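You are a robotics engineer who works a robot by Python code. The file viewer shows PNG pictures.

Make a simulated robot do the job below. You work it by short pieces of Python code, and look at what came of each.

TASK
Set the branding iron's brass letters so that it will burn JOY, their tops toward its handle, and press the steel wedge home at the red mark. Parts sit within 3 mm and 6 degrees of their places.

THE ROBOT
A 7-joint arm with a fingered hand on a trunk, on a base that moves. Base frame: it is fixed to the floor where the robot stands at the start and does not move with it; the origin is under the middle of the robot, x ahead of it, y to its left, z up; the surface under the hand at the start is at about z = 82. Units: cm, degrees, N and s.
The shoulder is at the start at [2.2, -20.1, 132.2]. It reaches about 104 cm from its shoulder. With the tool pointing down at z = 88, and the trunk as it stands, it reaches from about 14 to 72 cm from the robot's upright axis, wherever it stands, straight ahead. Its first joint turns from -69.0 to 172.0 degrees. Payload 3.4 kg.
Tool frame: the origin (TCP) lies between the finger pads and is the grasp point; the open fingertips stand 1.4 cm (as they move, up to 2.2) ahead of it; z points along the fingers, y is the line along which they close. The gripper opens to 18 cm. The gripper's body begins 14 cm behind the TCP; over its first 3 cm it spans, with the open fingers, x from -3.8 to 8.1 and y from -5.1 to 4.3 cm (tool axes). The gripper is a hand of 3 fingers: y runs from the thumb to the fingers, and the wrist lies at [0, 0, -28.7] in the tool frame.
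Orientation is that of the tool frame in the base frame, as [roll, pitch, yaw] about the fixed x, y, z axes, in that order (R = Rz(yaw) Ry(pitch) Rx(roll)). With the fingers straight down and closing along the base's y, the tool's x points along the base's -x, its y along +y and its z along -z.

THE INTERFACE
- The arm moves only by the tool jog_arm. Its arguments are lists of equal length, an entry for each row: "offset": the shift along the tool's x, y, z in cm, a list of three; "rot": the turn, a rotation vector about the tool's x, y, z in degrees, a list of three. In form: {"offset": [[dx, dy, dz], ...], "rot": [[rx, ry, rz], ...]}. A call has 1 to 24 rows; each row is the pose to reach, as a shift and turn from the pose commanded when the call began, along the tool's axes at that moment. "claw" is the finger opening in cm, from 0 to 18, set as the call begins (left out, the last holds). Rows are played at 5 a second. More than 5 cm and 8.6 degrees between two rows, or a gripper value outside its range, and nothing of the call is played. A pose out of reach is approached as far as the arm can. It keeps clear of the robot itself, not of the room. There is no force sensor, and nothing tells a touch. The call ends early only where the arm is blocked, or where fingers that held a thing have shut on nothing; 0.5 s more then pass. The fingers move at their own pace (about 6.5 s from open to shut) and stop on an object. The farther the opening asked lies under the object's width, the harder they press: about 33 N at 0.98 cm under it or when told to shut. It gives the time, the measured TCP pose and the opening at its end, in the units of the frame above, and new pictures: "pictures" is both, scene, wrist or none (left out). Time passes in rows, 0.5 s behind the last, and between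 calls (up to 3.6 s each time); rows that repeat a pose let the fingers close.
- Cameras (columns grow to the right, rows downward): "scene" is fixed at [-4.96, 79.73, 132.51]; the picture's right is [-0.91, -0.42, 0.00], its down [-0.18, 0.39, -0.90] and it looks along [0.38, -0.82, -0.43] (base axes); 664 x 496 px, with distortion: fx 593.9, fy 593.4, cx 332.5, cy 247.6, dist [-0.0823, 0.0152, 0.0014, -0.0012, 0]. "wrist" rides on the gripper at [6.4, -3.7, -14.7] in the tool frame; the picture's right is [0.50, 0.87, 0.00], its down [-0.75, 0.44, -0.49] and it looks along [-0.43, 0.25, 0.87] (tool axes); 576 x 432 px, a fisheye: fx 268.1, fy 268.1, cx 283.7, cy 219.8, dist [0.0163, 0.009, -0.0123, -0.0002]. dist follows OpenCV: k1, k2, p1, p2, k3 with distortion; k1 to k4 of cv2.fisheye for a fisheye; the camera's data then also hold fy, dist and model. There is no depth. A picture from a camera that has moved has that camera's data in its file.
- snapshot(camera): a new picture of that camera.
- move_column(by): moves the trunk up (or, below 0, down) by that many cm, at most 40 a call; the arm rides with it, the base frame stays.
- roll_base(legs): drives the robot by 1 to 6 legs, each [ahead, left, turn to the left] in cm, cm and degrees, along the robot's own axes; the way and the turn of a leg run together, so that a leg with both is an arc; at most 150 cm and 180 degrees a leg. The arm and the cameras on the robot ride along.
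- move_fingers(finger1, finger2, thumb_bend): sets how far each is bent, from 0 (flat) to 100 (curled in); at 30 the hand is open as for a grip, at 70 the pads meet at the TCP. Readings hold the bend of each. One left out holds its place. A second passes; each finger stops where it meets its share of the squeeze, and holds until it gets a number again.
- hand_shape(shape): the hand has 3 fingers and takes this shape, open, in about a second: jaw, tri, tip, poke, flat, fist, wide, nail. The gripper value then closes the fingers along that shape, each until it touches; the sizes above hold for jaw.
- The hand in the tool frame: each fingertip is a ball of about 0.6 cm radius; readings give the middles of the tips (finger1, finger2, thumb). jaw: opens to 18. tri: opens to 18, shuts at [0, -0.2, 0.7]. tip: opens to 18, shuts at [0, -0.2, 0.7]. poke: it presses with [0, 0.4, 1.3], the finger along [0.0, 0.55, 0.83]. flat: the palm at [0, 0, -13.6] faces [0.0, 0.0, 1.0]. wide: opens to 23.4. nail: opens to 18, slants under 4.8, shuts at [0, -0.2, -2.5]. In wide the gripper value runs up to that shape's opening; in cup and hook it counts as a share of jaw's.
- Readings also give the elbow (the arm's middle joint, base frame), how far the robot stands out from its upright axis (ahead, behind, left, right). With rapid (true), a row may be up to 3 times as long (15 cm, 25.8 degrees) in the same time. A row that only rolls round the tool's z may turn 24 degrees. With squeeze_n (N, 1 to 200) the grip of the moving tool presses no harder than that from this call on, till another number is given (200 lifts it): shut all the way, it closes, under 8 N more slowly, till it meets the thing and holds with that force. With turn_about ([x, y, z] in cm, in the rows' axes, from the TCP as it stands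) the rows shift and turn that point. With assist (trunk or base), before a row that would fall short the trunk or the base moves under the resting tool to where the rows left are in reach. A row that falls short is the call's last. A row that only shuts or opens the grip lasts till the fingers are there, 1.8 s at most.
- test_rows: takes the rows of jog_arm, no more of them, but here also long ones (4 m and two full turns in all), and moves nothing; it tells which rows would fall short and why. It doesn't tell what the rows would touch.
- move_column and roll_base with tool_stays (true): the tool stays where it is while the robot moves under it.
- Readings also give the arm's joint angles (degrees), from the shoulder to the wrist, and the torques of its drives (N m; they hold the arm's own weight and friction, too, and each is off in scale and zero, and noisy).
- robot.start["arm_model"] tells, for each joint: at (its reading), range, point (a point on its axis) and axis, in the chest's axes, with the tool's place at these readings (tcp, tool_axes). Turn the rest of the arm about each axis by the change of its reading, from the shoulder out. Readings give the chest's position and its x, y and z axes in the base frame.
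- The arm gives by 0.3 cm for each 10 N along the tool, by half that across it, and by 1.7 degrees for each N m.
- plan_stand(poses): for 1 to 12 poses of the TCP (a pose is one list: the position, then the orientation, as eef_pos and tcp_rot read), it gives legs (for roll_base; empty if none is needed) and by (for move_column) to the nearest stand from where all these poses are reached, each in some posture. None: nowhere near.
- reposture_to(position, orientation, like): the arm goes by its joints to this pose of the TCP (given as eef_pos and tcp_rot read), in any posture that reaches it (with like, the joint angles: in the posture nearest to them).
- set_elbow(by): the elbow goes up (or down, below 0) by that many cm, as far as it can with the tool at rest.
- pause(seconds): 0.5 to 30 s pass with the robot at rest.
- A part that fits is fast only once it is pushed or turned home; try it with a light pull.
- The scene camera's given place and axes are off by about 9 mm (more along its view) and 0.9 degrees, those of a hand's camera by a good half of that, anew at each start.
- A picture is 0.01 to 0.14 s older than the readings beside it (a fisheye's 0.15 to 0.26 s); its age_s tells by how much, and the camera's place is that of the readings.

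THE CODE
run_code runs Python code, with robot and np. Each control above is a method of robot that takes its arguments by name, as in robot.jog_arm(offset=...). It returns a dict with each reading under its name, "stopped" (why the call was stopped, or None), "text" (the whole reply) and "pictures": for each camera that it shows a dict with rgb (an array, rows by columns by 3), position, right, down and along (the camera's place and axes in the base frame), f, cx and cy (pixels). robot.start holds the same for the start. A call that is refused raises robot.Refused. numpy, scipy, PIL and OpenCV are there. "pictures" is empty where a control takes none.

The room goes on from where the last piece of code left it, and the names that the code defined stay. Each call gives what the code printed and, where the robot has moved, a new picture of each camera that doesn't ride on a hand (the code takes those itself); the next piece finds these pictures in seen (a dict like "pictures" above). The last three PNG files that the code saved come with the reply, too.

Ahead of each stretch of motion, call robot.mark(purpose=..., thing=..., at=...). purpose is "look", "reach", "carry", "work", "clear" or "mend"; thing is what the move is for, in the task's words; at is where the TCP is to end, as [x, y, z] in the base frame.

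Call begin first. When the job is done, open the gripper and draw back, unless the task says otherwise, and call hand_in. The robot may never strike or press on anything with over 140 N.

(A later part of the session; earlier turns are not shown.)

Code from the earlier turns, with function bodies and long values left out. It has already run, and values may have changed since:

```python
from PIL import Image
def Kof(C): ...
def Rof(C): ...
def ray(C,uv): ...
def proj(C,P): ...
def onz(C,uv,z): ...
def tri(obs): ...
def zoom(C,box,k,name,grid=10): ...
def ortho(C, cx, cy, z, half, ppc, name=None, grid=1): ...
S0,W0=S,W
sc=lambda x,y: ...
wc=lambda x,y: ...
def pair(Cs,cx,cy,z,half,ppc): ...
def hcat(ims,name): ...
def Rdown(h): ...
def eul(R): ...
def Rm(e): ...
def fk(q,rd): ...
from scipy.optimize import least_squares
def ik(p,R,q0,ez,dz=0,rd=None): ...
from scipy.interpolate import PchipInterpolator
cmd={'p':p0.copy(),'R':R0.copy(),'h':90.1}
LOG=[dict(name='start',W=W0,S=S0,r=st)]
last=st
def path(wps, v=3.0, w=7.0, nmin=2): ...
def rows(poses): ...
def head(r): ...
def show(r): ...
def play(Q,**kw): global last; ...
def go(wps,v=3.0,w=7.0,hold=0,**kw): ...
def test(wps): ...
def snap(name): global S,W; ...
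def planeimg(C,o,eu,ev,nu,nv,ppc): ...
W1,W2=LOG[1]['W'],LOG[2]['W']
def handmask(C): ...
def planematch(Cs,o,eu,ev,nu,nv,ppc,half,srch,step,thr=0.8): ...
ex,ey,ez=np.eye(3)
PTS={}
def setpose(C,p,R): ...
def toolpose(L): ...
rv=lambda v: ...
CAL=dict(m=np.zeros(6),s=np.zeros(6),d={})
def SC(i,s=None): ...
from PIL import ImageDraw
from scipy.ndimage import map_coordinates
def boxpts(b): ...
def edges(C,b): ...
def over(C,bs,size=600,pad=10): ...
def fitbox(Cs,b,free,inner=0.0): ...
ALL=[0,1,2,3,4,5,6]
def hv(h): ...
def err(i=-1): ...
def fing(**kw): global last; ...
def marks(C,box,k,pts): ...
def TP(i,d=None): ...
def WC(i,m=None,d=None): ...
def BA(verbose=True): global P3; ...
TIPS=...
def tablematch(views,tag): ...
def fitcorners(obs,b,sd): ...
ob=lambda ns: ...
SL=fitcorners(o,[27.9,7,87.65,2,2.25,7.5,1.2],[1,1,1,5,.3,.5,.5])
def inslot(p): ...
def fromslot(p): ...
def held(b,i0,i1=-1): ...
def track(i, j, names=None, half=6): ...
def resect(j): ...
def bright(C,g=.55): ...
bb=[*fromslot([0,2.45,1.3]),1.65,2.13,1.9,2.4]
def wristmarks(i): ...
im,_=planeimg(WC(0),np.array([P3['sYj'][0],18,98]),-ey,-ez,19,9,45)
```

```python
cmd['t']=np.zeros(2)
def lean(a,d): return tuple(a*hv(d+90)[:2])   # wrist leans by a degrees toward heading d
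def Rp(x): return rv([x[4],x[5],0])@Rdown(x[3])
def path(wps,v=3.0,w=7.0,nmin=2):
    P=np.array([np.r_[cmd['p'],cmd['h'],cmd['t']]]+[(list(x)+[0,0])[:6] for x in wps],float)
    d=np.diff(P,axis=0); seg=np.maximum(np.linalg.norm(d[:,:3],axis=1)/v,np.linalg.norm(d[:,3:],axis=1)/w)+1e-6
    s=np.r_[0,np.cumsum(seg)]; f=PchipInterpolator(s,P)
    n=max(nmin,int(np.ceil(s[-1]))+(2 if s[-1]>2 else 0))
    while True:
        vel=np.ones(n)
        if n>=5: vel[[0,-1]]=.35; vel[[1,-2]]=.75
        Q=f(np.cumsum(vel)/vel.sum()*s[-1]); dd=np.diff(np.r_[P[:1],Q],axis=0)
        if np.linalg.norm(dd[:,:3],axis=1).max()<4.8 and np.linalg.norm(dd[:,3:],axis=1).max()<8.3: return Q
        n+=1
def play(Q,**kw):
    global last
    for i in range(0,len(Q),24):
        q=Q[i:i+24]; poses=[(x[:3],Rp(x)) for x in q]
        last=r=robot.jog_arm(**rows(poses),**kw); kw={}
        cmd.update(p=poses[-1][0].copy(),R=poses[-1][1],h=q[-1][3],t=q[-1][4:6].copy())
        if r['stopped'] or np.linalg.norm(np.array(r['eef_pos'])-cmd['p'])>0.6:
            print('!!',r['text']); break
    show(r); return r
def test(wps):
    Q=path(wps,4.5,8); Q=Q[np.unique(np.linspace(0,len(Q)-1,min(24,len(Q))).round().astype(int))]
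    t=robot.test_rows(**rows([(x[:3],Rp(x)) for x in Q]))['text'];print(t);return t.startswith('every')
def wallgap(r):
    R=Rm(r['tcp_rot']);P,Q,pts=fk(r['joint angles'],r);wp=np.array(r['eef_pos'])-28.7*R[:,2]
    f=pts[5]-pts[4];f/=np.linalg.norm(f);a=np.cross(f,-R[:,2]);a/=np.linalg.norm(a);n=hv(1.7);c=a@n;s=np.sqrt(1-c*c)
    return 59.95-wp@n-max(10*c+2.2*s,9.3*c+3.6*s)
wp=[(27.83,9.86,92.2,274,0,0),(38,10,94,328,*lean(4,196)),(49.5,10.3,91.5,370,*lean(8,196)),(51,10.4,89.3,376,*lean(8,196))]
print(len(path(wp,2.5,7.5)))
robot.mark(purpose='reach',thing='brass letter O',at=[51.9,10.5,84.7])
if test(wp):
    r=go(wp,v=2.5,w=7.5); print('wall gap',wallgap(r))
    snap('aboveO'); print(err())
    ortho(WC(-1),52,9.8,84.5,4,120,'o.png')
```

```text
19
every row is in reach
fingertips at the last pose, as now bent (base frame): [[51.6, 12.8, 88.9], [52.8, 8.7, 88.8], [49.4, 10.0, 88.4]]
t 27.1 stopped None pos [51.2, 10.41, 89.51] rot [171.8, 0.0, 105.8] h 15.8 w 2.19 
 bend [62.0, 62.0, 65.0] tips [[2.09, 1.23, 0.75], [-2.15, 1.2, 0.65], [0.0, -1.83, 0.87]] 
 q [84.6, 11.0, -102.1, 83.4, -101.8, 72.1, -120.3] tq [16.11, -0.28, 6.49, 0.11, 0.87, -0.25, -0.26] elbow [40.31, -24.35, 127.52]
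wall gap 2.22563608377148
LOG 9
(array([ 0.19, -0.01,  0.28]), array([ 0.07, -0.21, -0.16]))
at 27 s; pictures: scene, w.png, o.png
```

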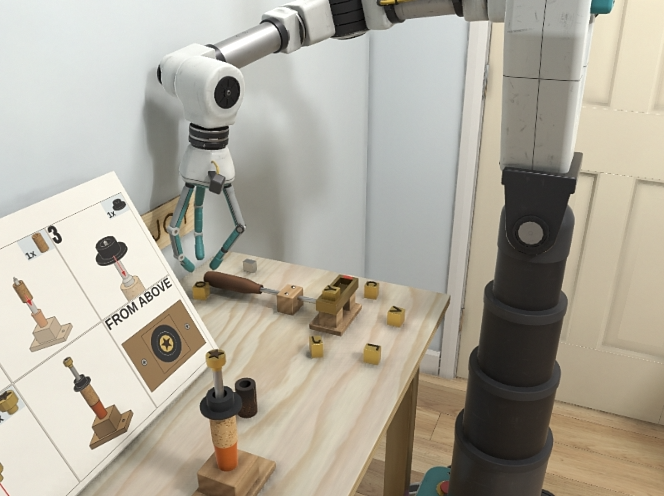

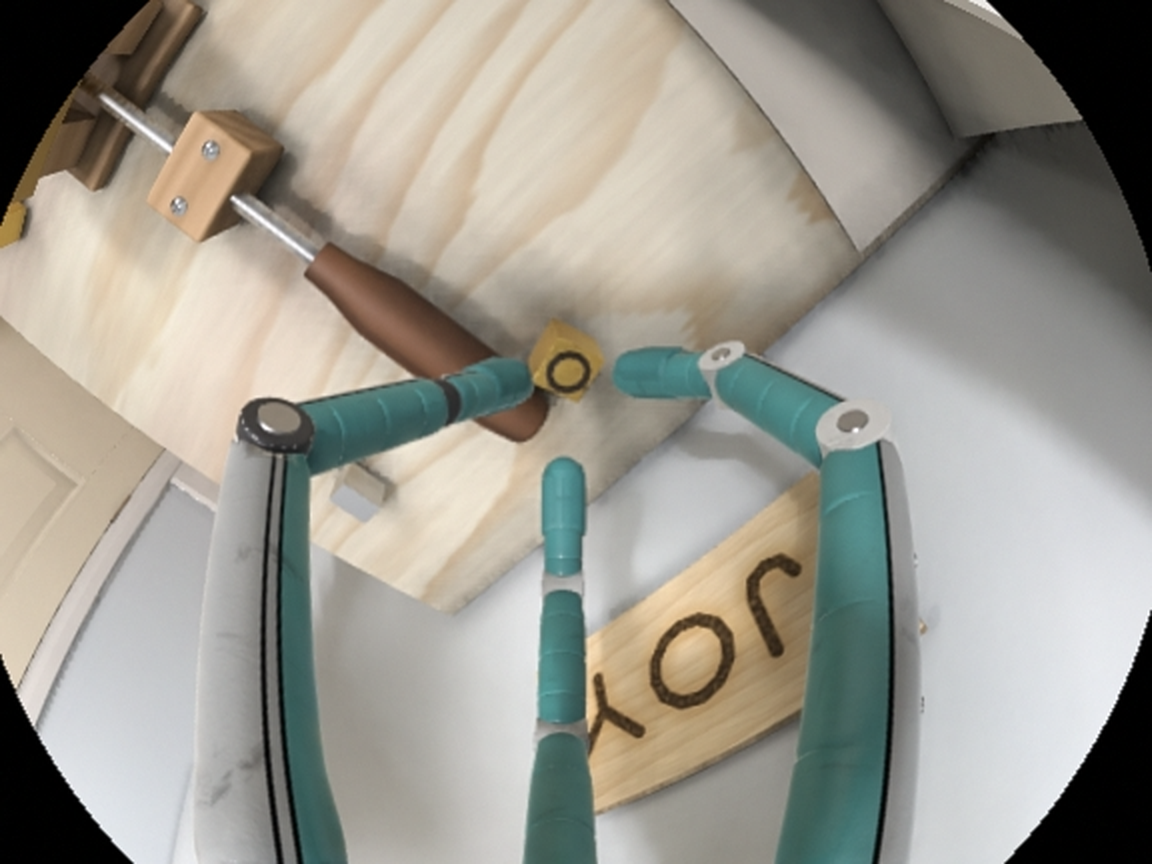

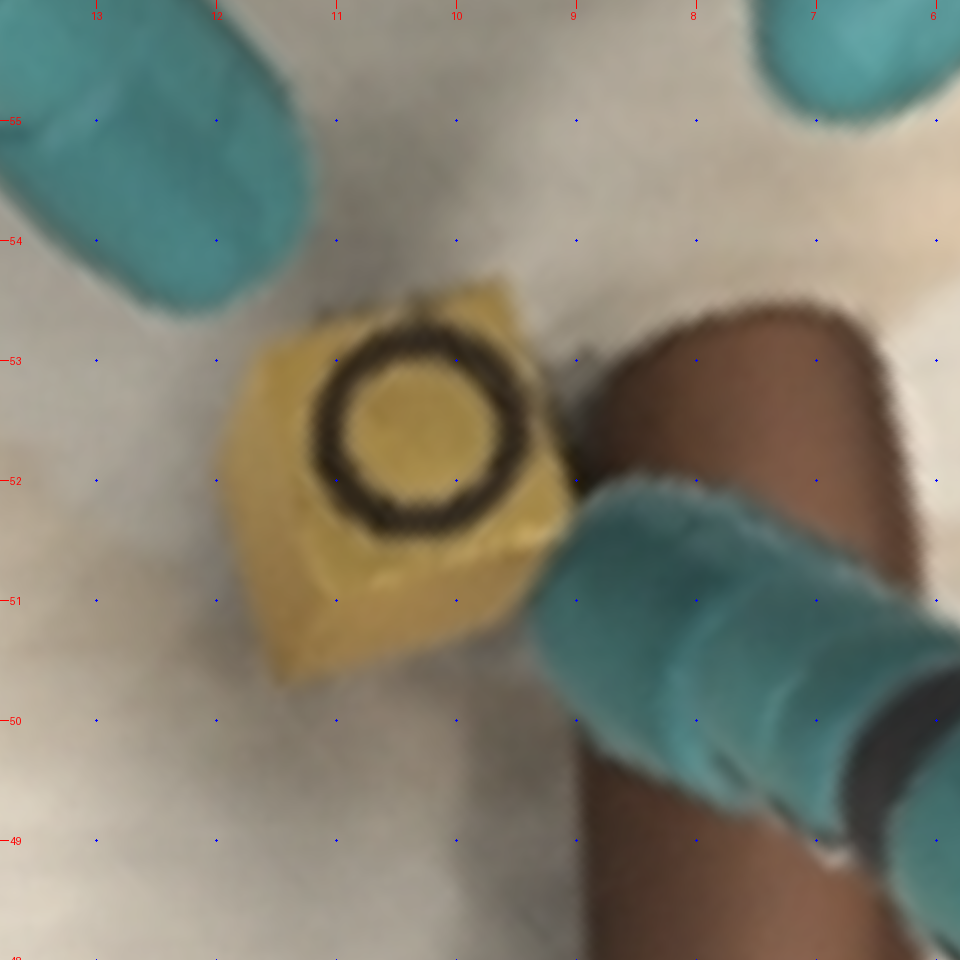

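```python
def denoise(n=8):
    for cam,k in (('wrist','W'),('scene','S')):
        a=np.mean([LOG[-1][k]['rgb']]+[robot.snapshot(camera=cam)['pictures'][cam]['rgb'] for _ in range(n)],0)
        LOG[-1][k]=dict(LOG[-1][k],rgb=a.round().astype(np.uint8))
denoise(6)
def ringfit(C,c,z):
    pts=[]
    for t in np.arange(0,360,5):
        rr=np.linspace(.35,1.0,40);uv=proj(C,np.array([c[0],c[1],z])+rr[:,None]*hv(t))
        g=map_coordinates(C['rgb'][...,0].astype(float),[uv[:,1],uv[:,0]],order=3);w=np.clip((g.min()+g[:5].mean())/2-g,0,None)
        pts.append(np.array(c[:2])+hv(t)[:2]*(w@rr)/w.sum())
    pts=np.array(pts)
    def f(x):
        d=pts-x[:2];t=np.arctan2(d[:,1],d[:,0]);return np.hypot(*d.T)-x[2]-x[3]*np.cos(2*t)-x[4]*np.sin(2*t)
    x=least_squares(f,[c[0],c[1],.75,0,0]).x
    print('ring',x[:3].round(3).tolist(),'ell',np.hypot(x[3],x[4]).round(3),'major at',(np.degrees(np.arctan2(x[4],x[3]))/2).round(0));return x
x=ringfit(WC(9),(52.42,10.3),84.55);x=ringfit(WC(9),x[:2],84.55)
PTS['Oc'][9]=proj(WC(9),[x[0],x[1],84.55])
x0=ringfit(WC(0),(52.13,10.34),84.55);PTS['Oc'][0]=proj(WC(0),[x0[0],x0[1],84.55])
hcat([zoom(LOG[9]['W'],(225,150,325,240),10,None),zoom(LOG[9]['W'],(150,220,240,315),9,None)],'w.png')
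hcat([zoom(LOG[9]['W'],(60,45,150,135),9,None),zoom(LOG[9]['S'],(165,225,265,310),10,None)],'s.png')
p,R=TP(9);T=p+np.array(last['fingertips'])@R.T;print(proj(SC(9),T),proj(WC(9),T))
```

```text
ring [52.382, 10.313, 0.763] ell 0.01 major at -66.0
ring [52.382, 10.313, 0.763] ell 0.01 major at -67.0
ring [52.102, 10.343, 0.747] ell 0.017 major at -63.0
[[189.64 266.22]
 [199.05 254.5 ]
 [211.72 264.86]] [[315.64 186.66]
 [281.05 237.06]
 [256.45 189.74]]
at 27 s; pictures: w.png, s.png
```

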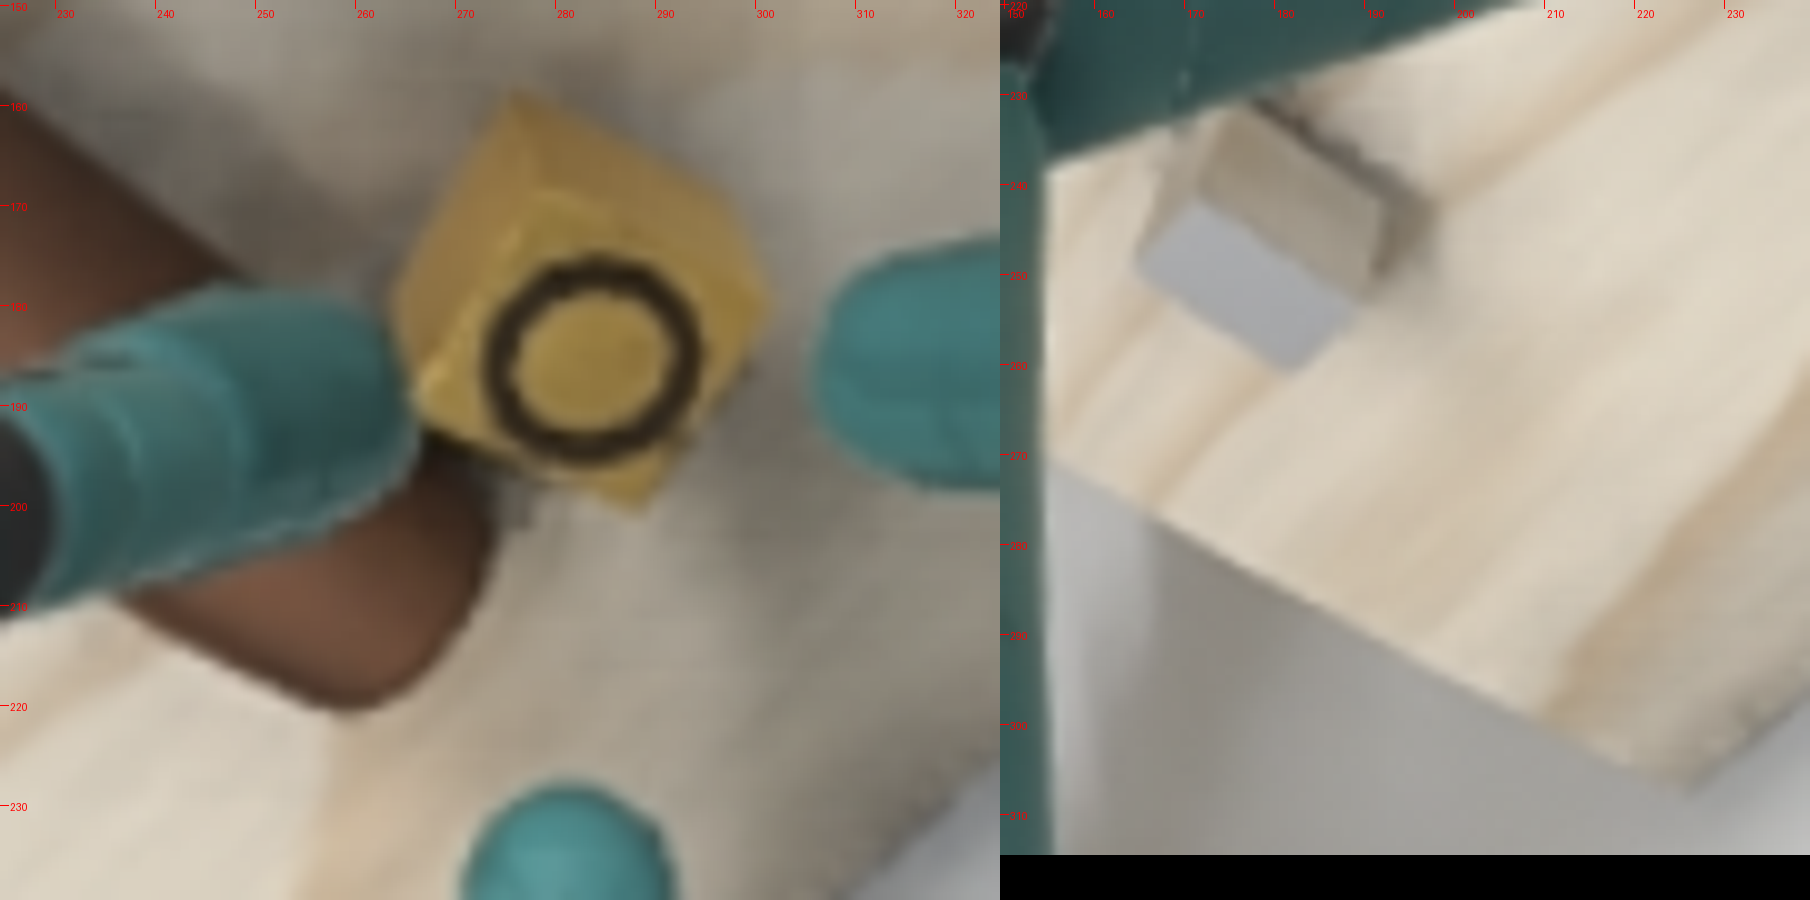

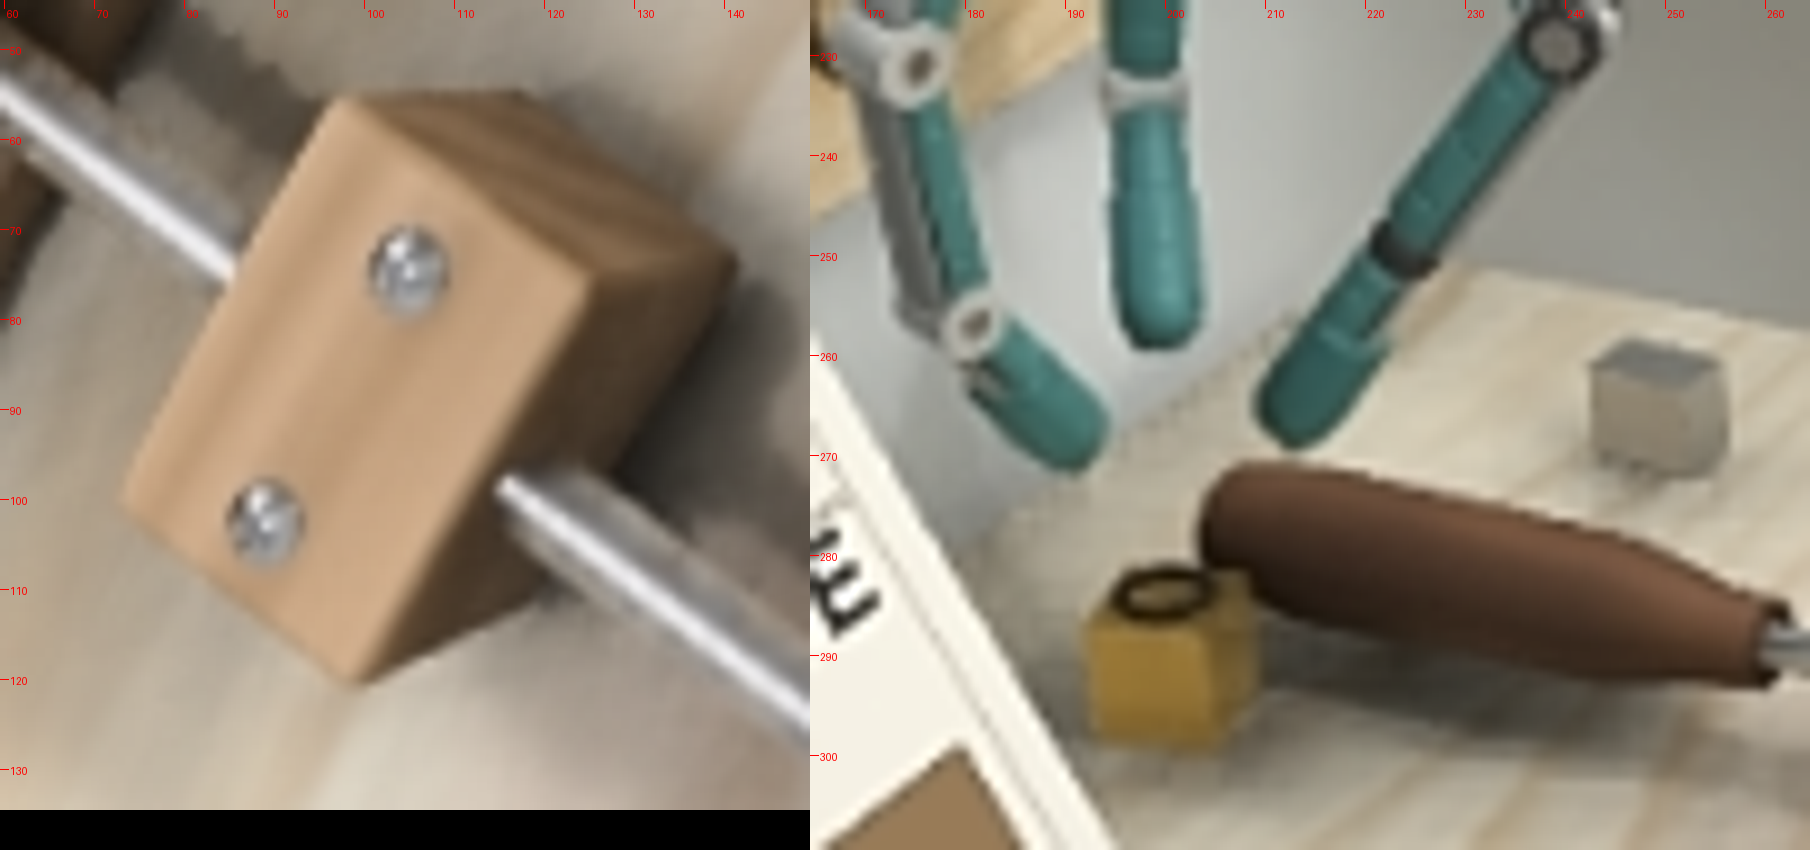

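```python
PTS['scr2'][9]=(104.8,74.5);PTS['scr1'][9]=(88.8,102.5);PTS['tabc'][9]=(225.3,307.8)
TIPS+=[(9,0,(315.7,186.5),(190.2,267)),(9,1,(281.2,237.2),(199,255.2)),(9,2,(256.6,190),(213,265))]
tablematch([0,1,5,9],2)
BA(False);print(CAL['d'][9],P3['Oc'],TP(9)[0],P3['red'],P3['hi1'])
def chroma(C):
    a=C['rgb'].astype(float);lin=a
    y=np.clip((a[...,0]*.5+a[...,1]*.5-a[...,2])/(a[...,1]+20),0,1)
    g=np.where(a.sum(2)<230,np.maximum(y,.55),y)
    D=dict(C);D['rgb']=np.repeat((np.clip(g,0,.55)*400)[...,None],3,2).astype(np.uint8)
    teal=(a[...,1]-a[...,0]>12)&(a[...,2]-a[...,0]>8);D['rgb'][teal]=C['rgb'][teal];return D
def blue(C,lo=70):
    a=C['rgb'].astype(float);D=dict(C);D['rgb']=np.repeat(np.clip(a[...,2:],lo,255),3,2).astype(np.uint8)
    teal=(a[...,1]-a[...,0]>12)&(a[...,2]-a[...,0]>8);D['rgb'][teal]=C['rgb'][teal];return D
c=P3['Oc']
bO=fitbox([blue(WC(9)),blue(WC(0),90),blue(SC(9),60)],[c[0],c[1],c[2]-.08,19,2.12,2.12,2.4],ALL);print(bO)
b2=fitbox([blue(WC(9))],np.r_[bO[:2],c[2]-.08,bO[3:6],2.4],[0,1,3,4,5]);print(b2)
print('Y ref',fitbox([blue(WC(2))],[23.95,33.45,84.52,225.3,2.1,1.88,2.4],[0,1,3,4,5]),fitbox([blue(WC(3))],[23.95,33.45,84.52,225.3,2.1,1.88,2.4],[0,1,3,4,5]))
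b3=fitcorners([(WC(9),{0:(302.3,179.7),1:(277.8,168.3),2:(264.8,191.3),3:(288.8,201.8),4:(298.3,169),5:(275.6,157.3),6:(263,179)})],np.r_[b2[:7]],[1,1,.03,5,.3,.3,.1]);print(b3)
hcat([over(WC(9),b2,800),over(SC(9),b2,500),over(WC(0),b2,500)],'o.png')
```

```text
table matches 24
mount [ 0.17  0.04  0.    0.23  0.18 -0.31] sd [0.03 0.03 0.04 0.09 0.1  0.11] scene [-0.86  1.47  0.95 -0.15 -0.15  0.03] rms 0.42 0.08 tips 0.82
[-0.11  0.02 -0.    0.01  0.05 -0.    0.13  0.06  0.04] [52.2  10.34 84.53] [51.09 10.41 89.57] [28.07  2.77 87.6 ] [26.92  3.24 87.65]
[52.24 10.34 84.45 20.63  2.05  2.25  2.5 ]
[52.29 10.35 84.45 19.75  2.14  2.25  2.4 ]
Y ref [ 24.    33.51  84.52 222.54   2.14   1.99   2.4 ] [ 23.97  33.51  84.52 225.43   2.2    1.92   2.4 ]
 res [ 0.4  0.2  0.3 -0.3 -0.1 -0.1  0.   0.  -0.5 -0.3 -0.3  0.4  0.1  0.1]
[52.21 10.34 84.45 16.8   2.26  2.23  2.37]
at 27 s; pictures: o.png
```

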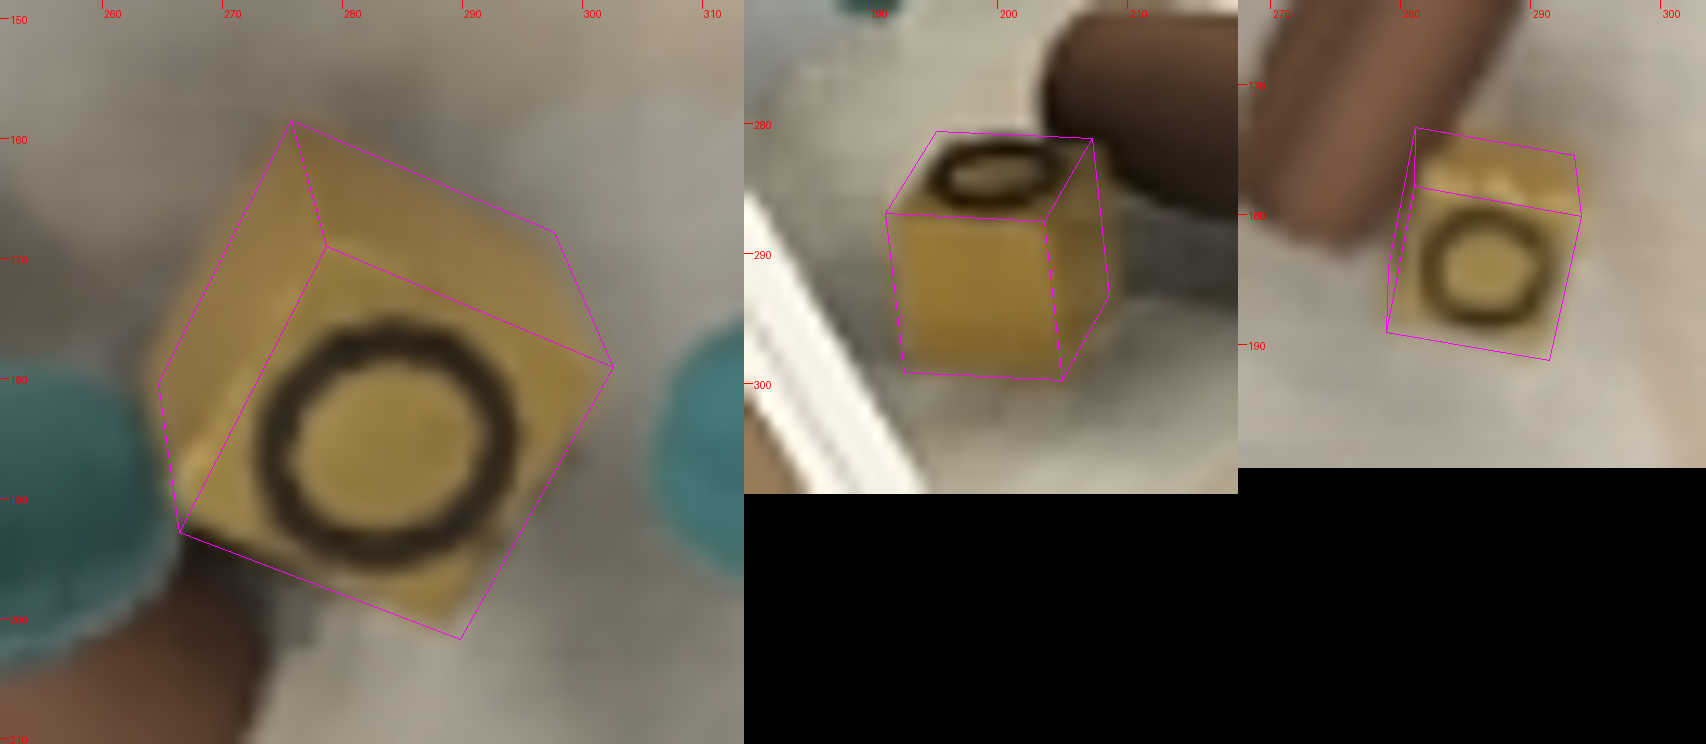

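```python
n=hv(1.7);e1=-hv(91.7)
im,_=planeimg(WC(9),np.array([59.0,16.5,98]),e1,-ez,15,8.5,90)
Image.fromarray(im).save('o.png')
def harm(C,c,eu,ev,r0,r1):
    c=np.array(c,float)
    for it in range(3):
        ts=np.radians(np.arange(0,360,2.5));R_=[];Wd=[]
        for t in ts:
            rr=np.linspace(r0,r1,60);uv=proj(C,c+rr[:,None]*(np.cos(t)*eu+np.sin(t)*ev))
            g=map_coordinates(C['rgb'][...,0].astype(float),[uv[:,1],uv[:,0]],order=3);w=np.clip((g.min()*.4+g[:5].mean()*.6)-g,0,None);R_.append(w@rr/w.sum())
        F=np.fft.rfft(R_)/len(ts)*2;c=c+F[1].real*eu-F[1].imag*ev
    print(c,'r',F[0].real/2);print([(k,round(abs(F[k])*1000,1),round(float(-np.degrees(np.angle(F[k]))/k%(360/k)),1)) for k in range(2,22)])
harm(WC(9),[52.22,10.34,84.53],ex,ey,.35,1.02)
d=ray(WC(9),wc(692,661));t=(np.array([59.0,16.5,98])-WC(9)['position'])@n/(d@n)
harm(WC(9),WC(9)['position']+t*d,e1,ez,.8,2.15)
def handlepts(xe=53.15,y=7.70,z=84.4):
    out=[]
    for s,rad in ((0,.85),(.3,1.1),(1,1.27),(3,1.3),(6,1.25)):
        t=np.linspace(0,2*np.pi,40)[:,None];out.append(np.array([xe,y,z])-s*hv(1.8)+rad*(np.cos(t)*hv(91.8)+np.sin(t)*ez))
    return out
def drawl(C,box,k,ls):
    im=zoom(C,box,k,None);d=ImageDraw.Draw(im)
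    for l in ls: d.line(((proj(C,l)-box[:2]+.5)*k).ravel().tolist(),fill=(255,0,255))
    return im
H=handlepts()
hcat([drawl(WC(9),(190,140,300,230),7,H),drawl(WC(0),(255,145,305,195),11,H),drawl(SC(9),(190,260,240,305),11,H)],'s.png')
```

```text
[52.21 10.34 84.53] r 0.7649320069289293
[(2, np.float64(10.8), 113.0), (3, np.float64(5.5), 20.9), (4, np.float64(4.0), 88.6), (5, np.float64(4.9), 66.1), (6, np.float64(3.3), 52.0), (7, np.float64(3.2), 1.9), (8, np.float64(3.2), 5.0), (9, np.float64(3.4), 35.7), (10, np.float64(2.5), 23.6), (11, np.float64(2.8), 31.9), (12, np.float64(4.7), 18.0), (13, np.float64(2.0), 26.4), (14, np.float64(3.3), 2.4), (15, np.float64(1.7), 19.9), (16, np.float64(0.4), 20.9), (17, np.float64(1.7), 4.6), (18, np.float64(1.4), 2.3), (19, np.float64(1.5), 18.9), (20, np.float64(0.4), 0.9), (21, np.float64(0.4), 15.5)]
[59.25  8.03 93.77] r 1.5363901922158283
[(2, np.float64(23.6), 178.4), (3, np.float64(2.1), 49.7), (4, np.float64(0.9), 10.3), (5, np.float64(3.2), 62.7), (6, np.float64(1.8), 20.6), (7, np.float64(2.5), 35.3), (8, np.float64(2.7), 19.7), (9, np.float64(1.2), 10.3), (10, np.float64(0.6), 5.2), (11, np.float64(1.4), 2.9), (12, np.float64(17.8), 30.0), (13, np.float64(4.7), 16.5), (14, np.float64(4.2), 23.2), (15, np.float64(3.3), 7.0), (16, np.float64(2.6), 6.3), (17, np.float64(2.4), 14.7), (18, np.float64(1.6), 7.0), (19, np.float64(1.7), 8.1), (20, np.float64(1.8), 2.5), (21, np.float64(3.4), 13.7)]
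at 27 s; pictures: o.png, s.png
```

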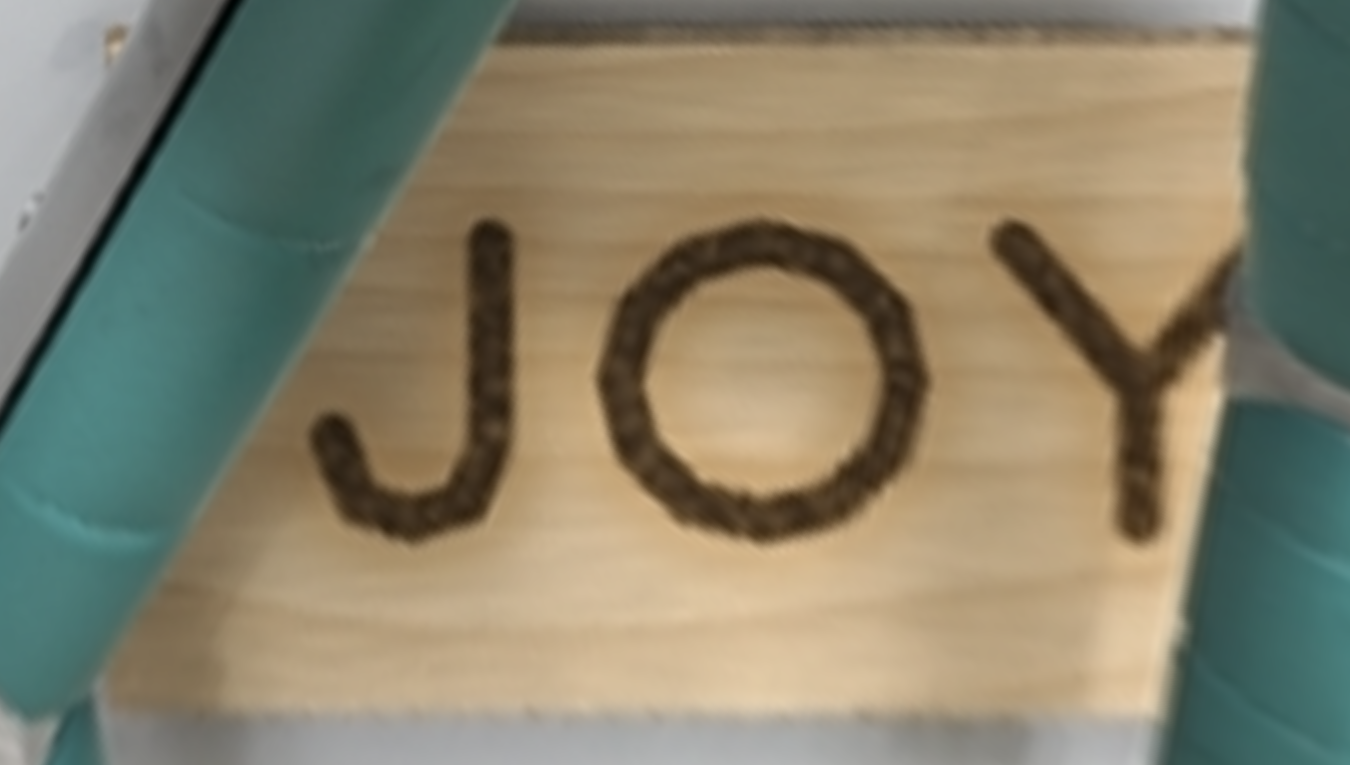

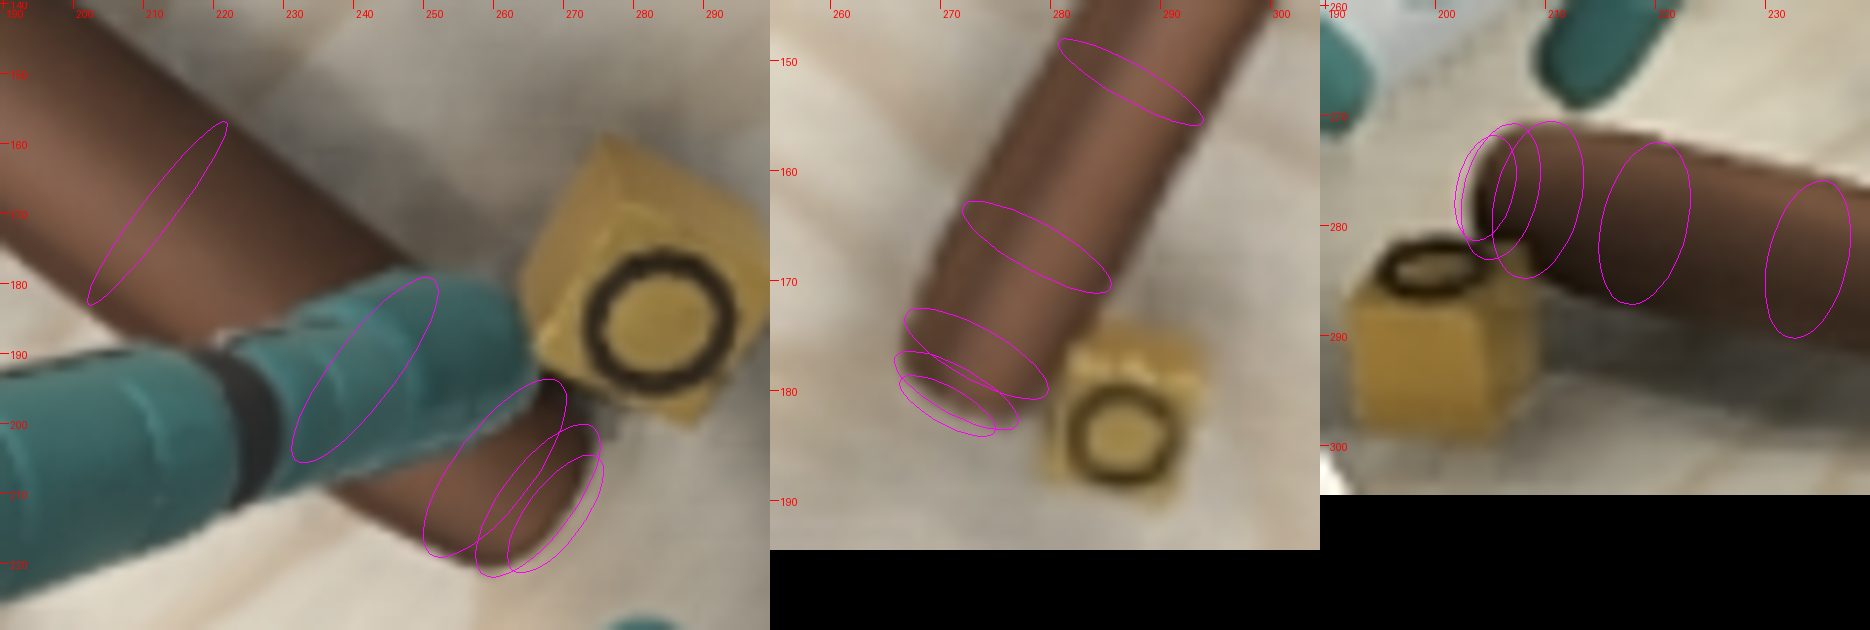

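```python
bO=np.array([52.21,10.34,84.45,18,2.2,2.25,2.4])
LO=lean(8.3,198);R=Rp([0,0,0,348,*LO])
mid=(np.array([1.96*.866,.98,.75])+np.array([0,-1.96,.75]))/2
gO=bO[:3]+[0,0,-.55]+.1*hv(108)-R@mid;print(gO)
g=gO-[.09,.02,.22]
wp=[(g[0]-.1,g[1],87.6,350,*LO),(*g,348,*LO)]
robot.mark(purpose='reach',thing='brass letter O',at=[float(x) for x in gO.round(1)])
if test(wp):
    r=go(wp,v=0.9,w=4,claw=7.6); print('wall gap',wallgap(r))
    snap('atO'); denoise(6); print(err())
    x=ringfit(WC(-1),(52.25,10.34),84.53);harm(WC(-1),[x[0],x[1],84.53],ex,ey,.35,1.02)
    hcat([over(WC(-1),bO,900,30),over(SC(-1),bO,900,25)],'o.png')
```

```text
[52.38  9.47 84.64]
every row is in reach
fingertips at the last pose, as now bent (base frame): [[54.0, 11.3, 84.2], [53.1, 7.2, 83.9], [50.6, 9.9, 83.5]]
t 30.0 stopped None pos [52.3, 9.46, 84.5] rot [172.6, -4.0, 78.2] h 347.7 w 7.55 
 bend [53.0, 53.0, 53.0] tips [[3.74, 2.22, 0.71], [-3.83, 2.11, 0.74], [0.03, -4.37, 0.89]] 
 q [79.4, 11.2, -102.2, 79.2, -105.8, 69.3, -95.2] tq [16.12, -1.05, 6.71, 0.3, 0.84, -0.27, -0.22] elbow [39.72, -24.24, 124.28]
wall gap 1.2346478588278913
LOG 10
(array([0.03, 0.06, 0.18]), array([-0.17, -0.18, -0.06]))
ring [52.143, 10.363, 0.759] ell 0.018 major at -75.0
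[52.14 10.36 84.53] r 0.7594236348610224
[(2, np.float64(17.5), 104.8), (3, np.float64(2.7), 45.5), (4, np.float64(3.7), 9.0), (5, np.float64(1.7), 7.5), (6, np.float64(3.2), 46.3), (7, np.float64(3.7), 33.1), (8, np.float64(1.9), 19.9), (9, np.float64(2.1), 8.4), (10, np.float64(3.0), 35.1), (11, np.float64(2.6), 23.8), (12, np.float64(7.4), 17.2), (13, np.float64(1.2), 14.4), (14, np.float64(3.1), 3.8), (15, np.float64(0.6), 17.3), (16, np.float64(1.5), 8.3), (17, np.float64(0.7), 1.8), (18, np.float64(1.2), 0.7), (19, np.float64(0.3), 4.2), (20, np.float64(1.4), 14.1), (21, np.float64(0.6), 7.0)]
at 30 s; pictures: scene, w.png, o.png
```

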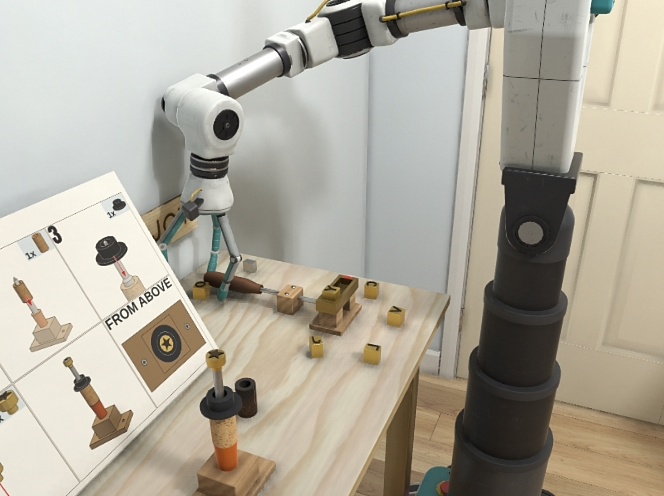

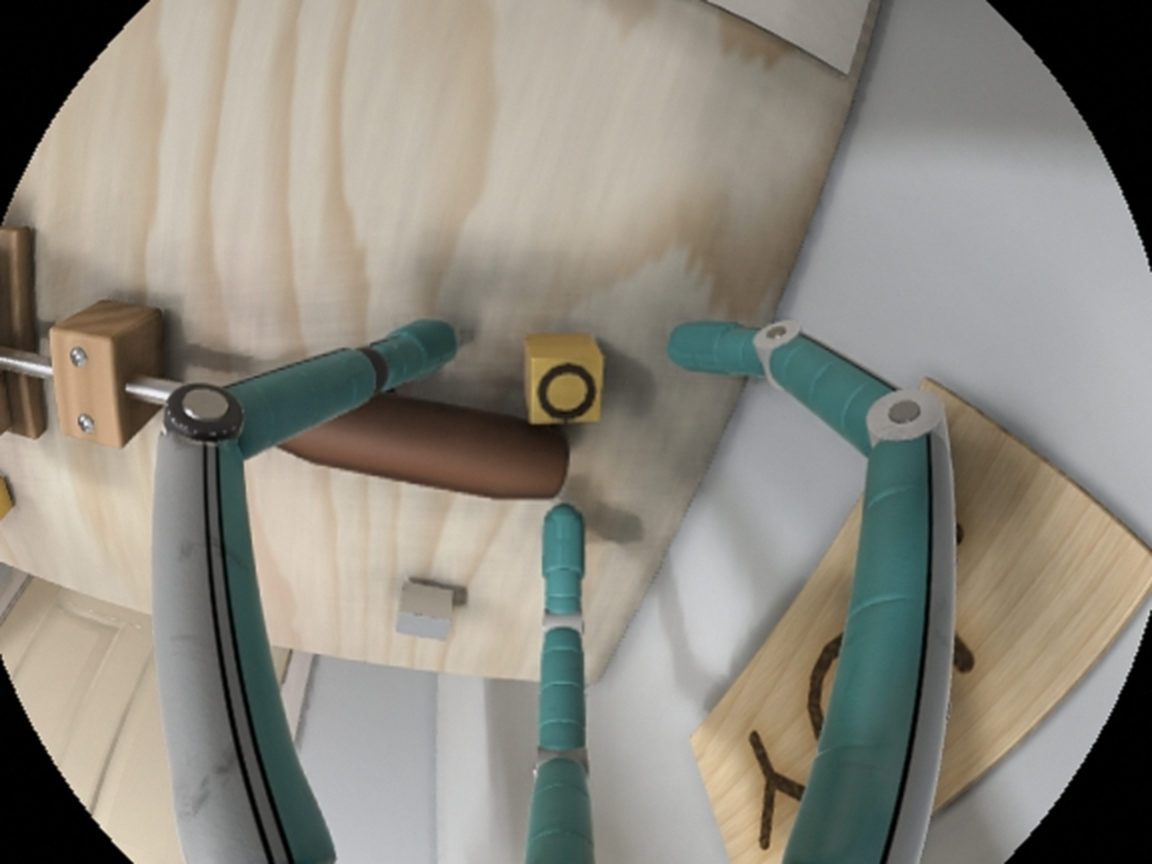

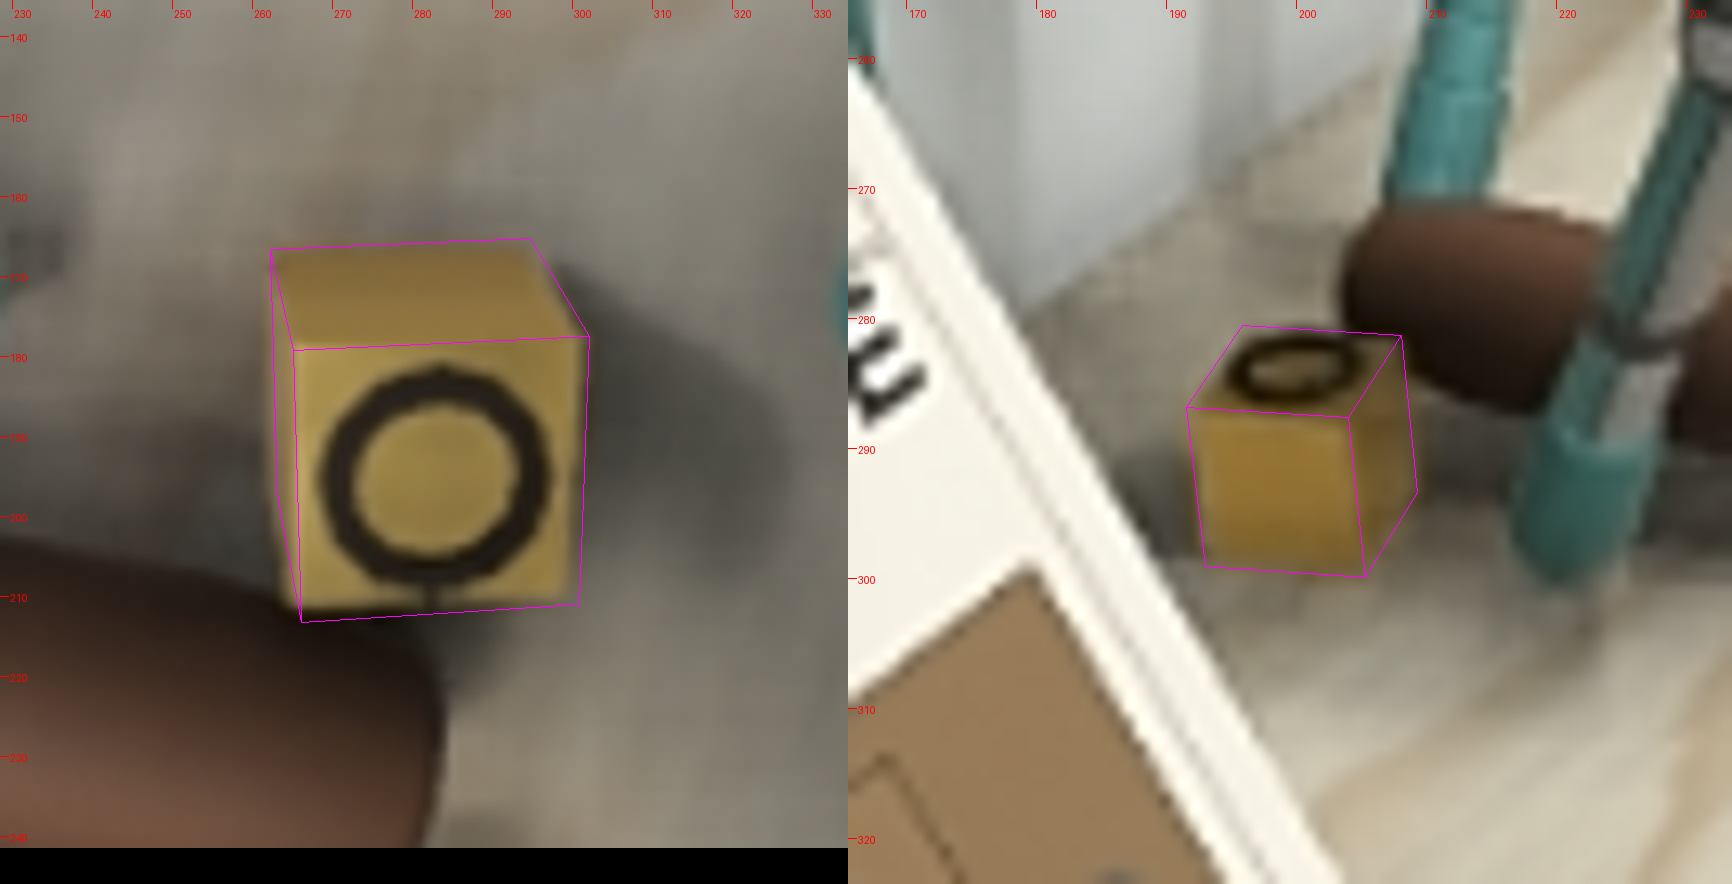

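```python
r=fing(finger1=66.5,thumb_bend=66.5)
snap('gripO'); print(err())
x=ringfit(WC(-1),(52.2,10.3),84.53);harm(WC(-1),[x[0],x[1],84.53],ex,ey,.35,1.02)
bO[:2]=[52.14,10.36];bO[3]=17.3
hcat([over(WC(-1),bO,900,30),over(SC(-1),bO,900,25)],'o.png')
```

```text
t 31.3 stopped None pos [52.28, 9.46, 84.49] rot [172.6, -4.0, 78.2] h 347.7 w 2.57 
 bend [63.0, 53.0, 63.0] tips [[2.02, 1.06, 0.93], [-3.83, 2.11, 0.74], [-0.09, -2.42, 0.82]] 
 q [79.4, 11.2, -102.2, 79.2, -105.9, 69.2, -95.2] tq [16.75, -1.37, 6.49, 0.14, 0.98, -0.16, -0.25] elbow [39.58, -24.71, 123.77]
LOG 11
(array([0.01, 0.06, 0.17]), array([-0.15, -0.18, -0.06]))
ring [52.229, 10.296, 0.768] ell 0.015 major at -75.0
[52.23 10.3  84.53] r 0.7684865235569298
[(2, np.float64(16.1), 105.5), (3, np.float64(1.1), 71.8), (4, np.float64(1.5), 22.5), (5, np.float64(0.2), 69.6), (6, np.float64(1.4), 51.2), (7, np.float64(2.7), 32.8), (8, np.float64(2.1), 27.1), (9, np.float64(2.7), 15.5), (10, np.float64(3.1), 1.9), (11, np.float64(0.5), 30.3), (12, np.float64(6.3), 16.4), (13, np.float64(1.7), 14.9), (14, np.float64(1.6), 8.6), (15, np.float64(0.8), 5.4), (16, np.float64(1.0), 10.7), (17, np.float64(0.9), 9.9), (18, np.float64(1.1), 9.1), (19, np.float64(0.8), 3.0), (20, np.float64(1.4), 16.9), (21, np.float64(0.4), 1.9)]
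at 31 s; pictures: scene, w.png, o.png
```

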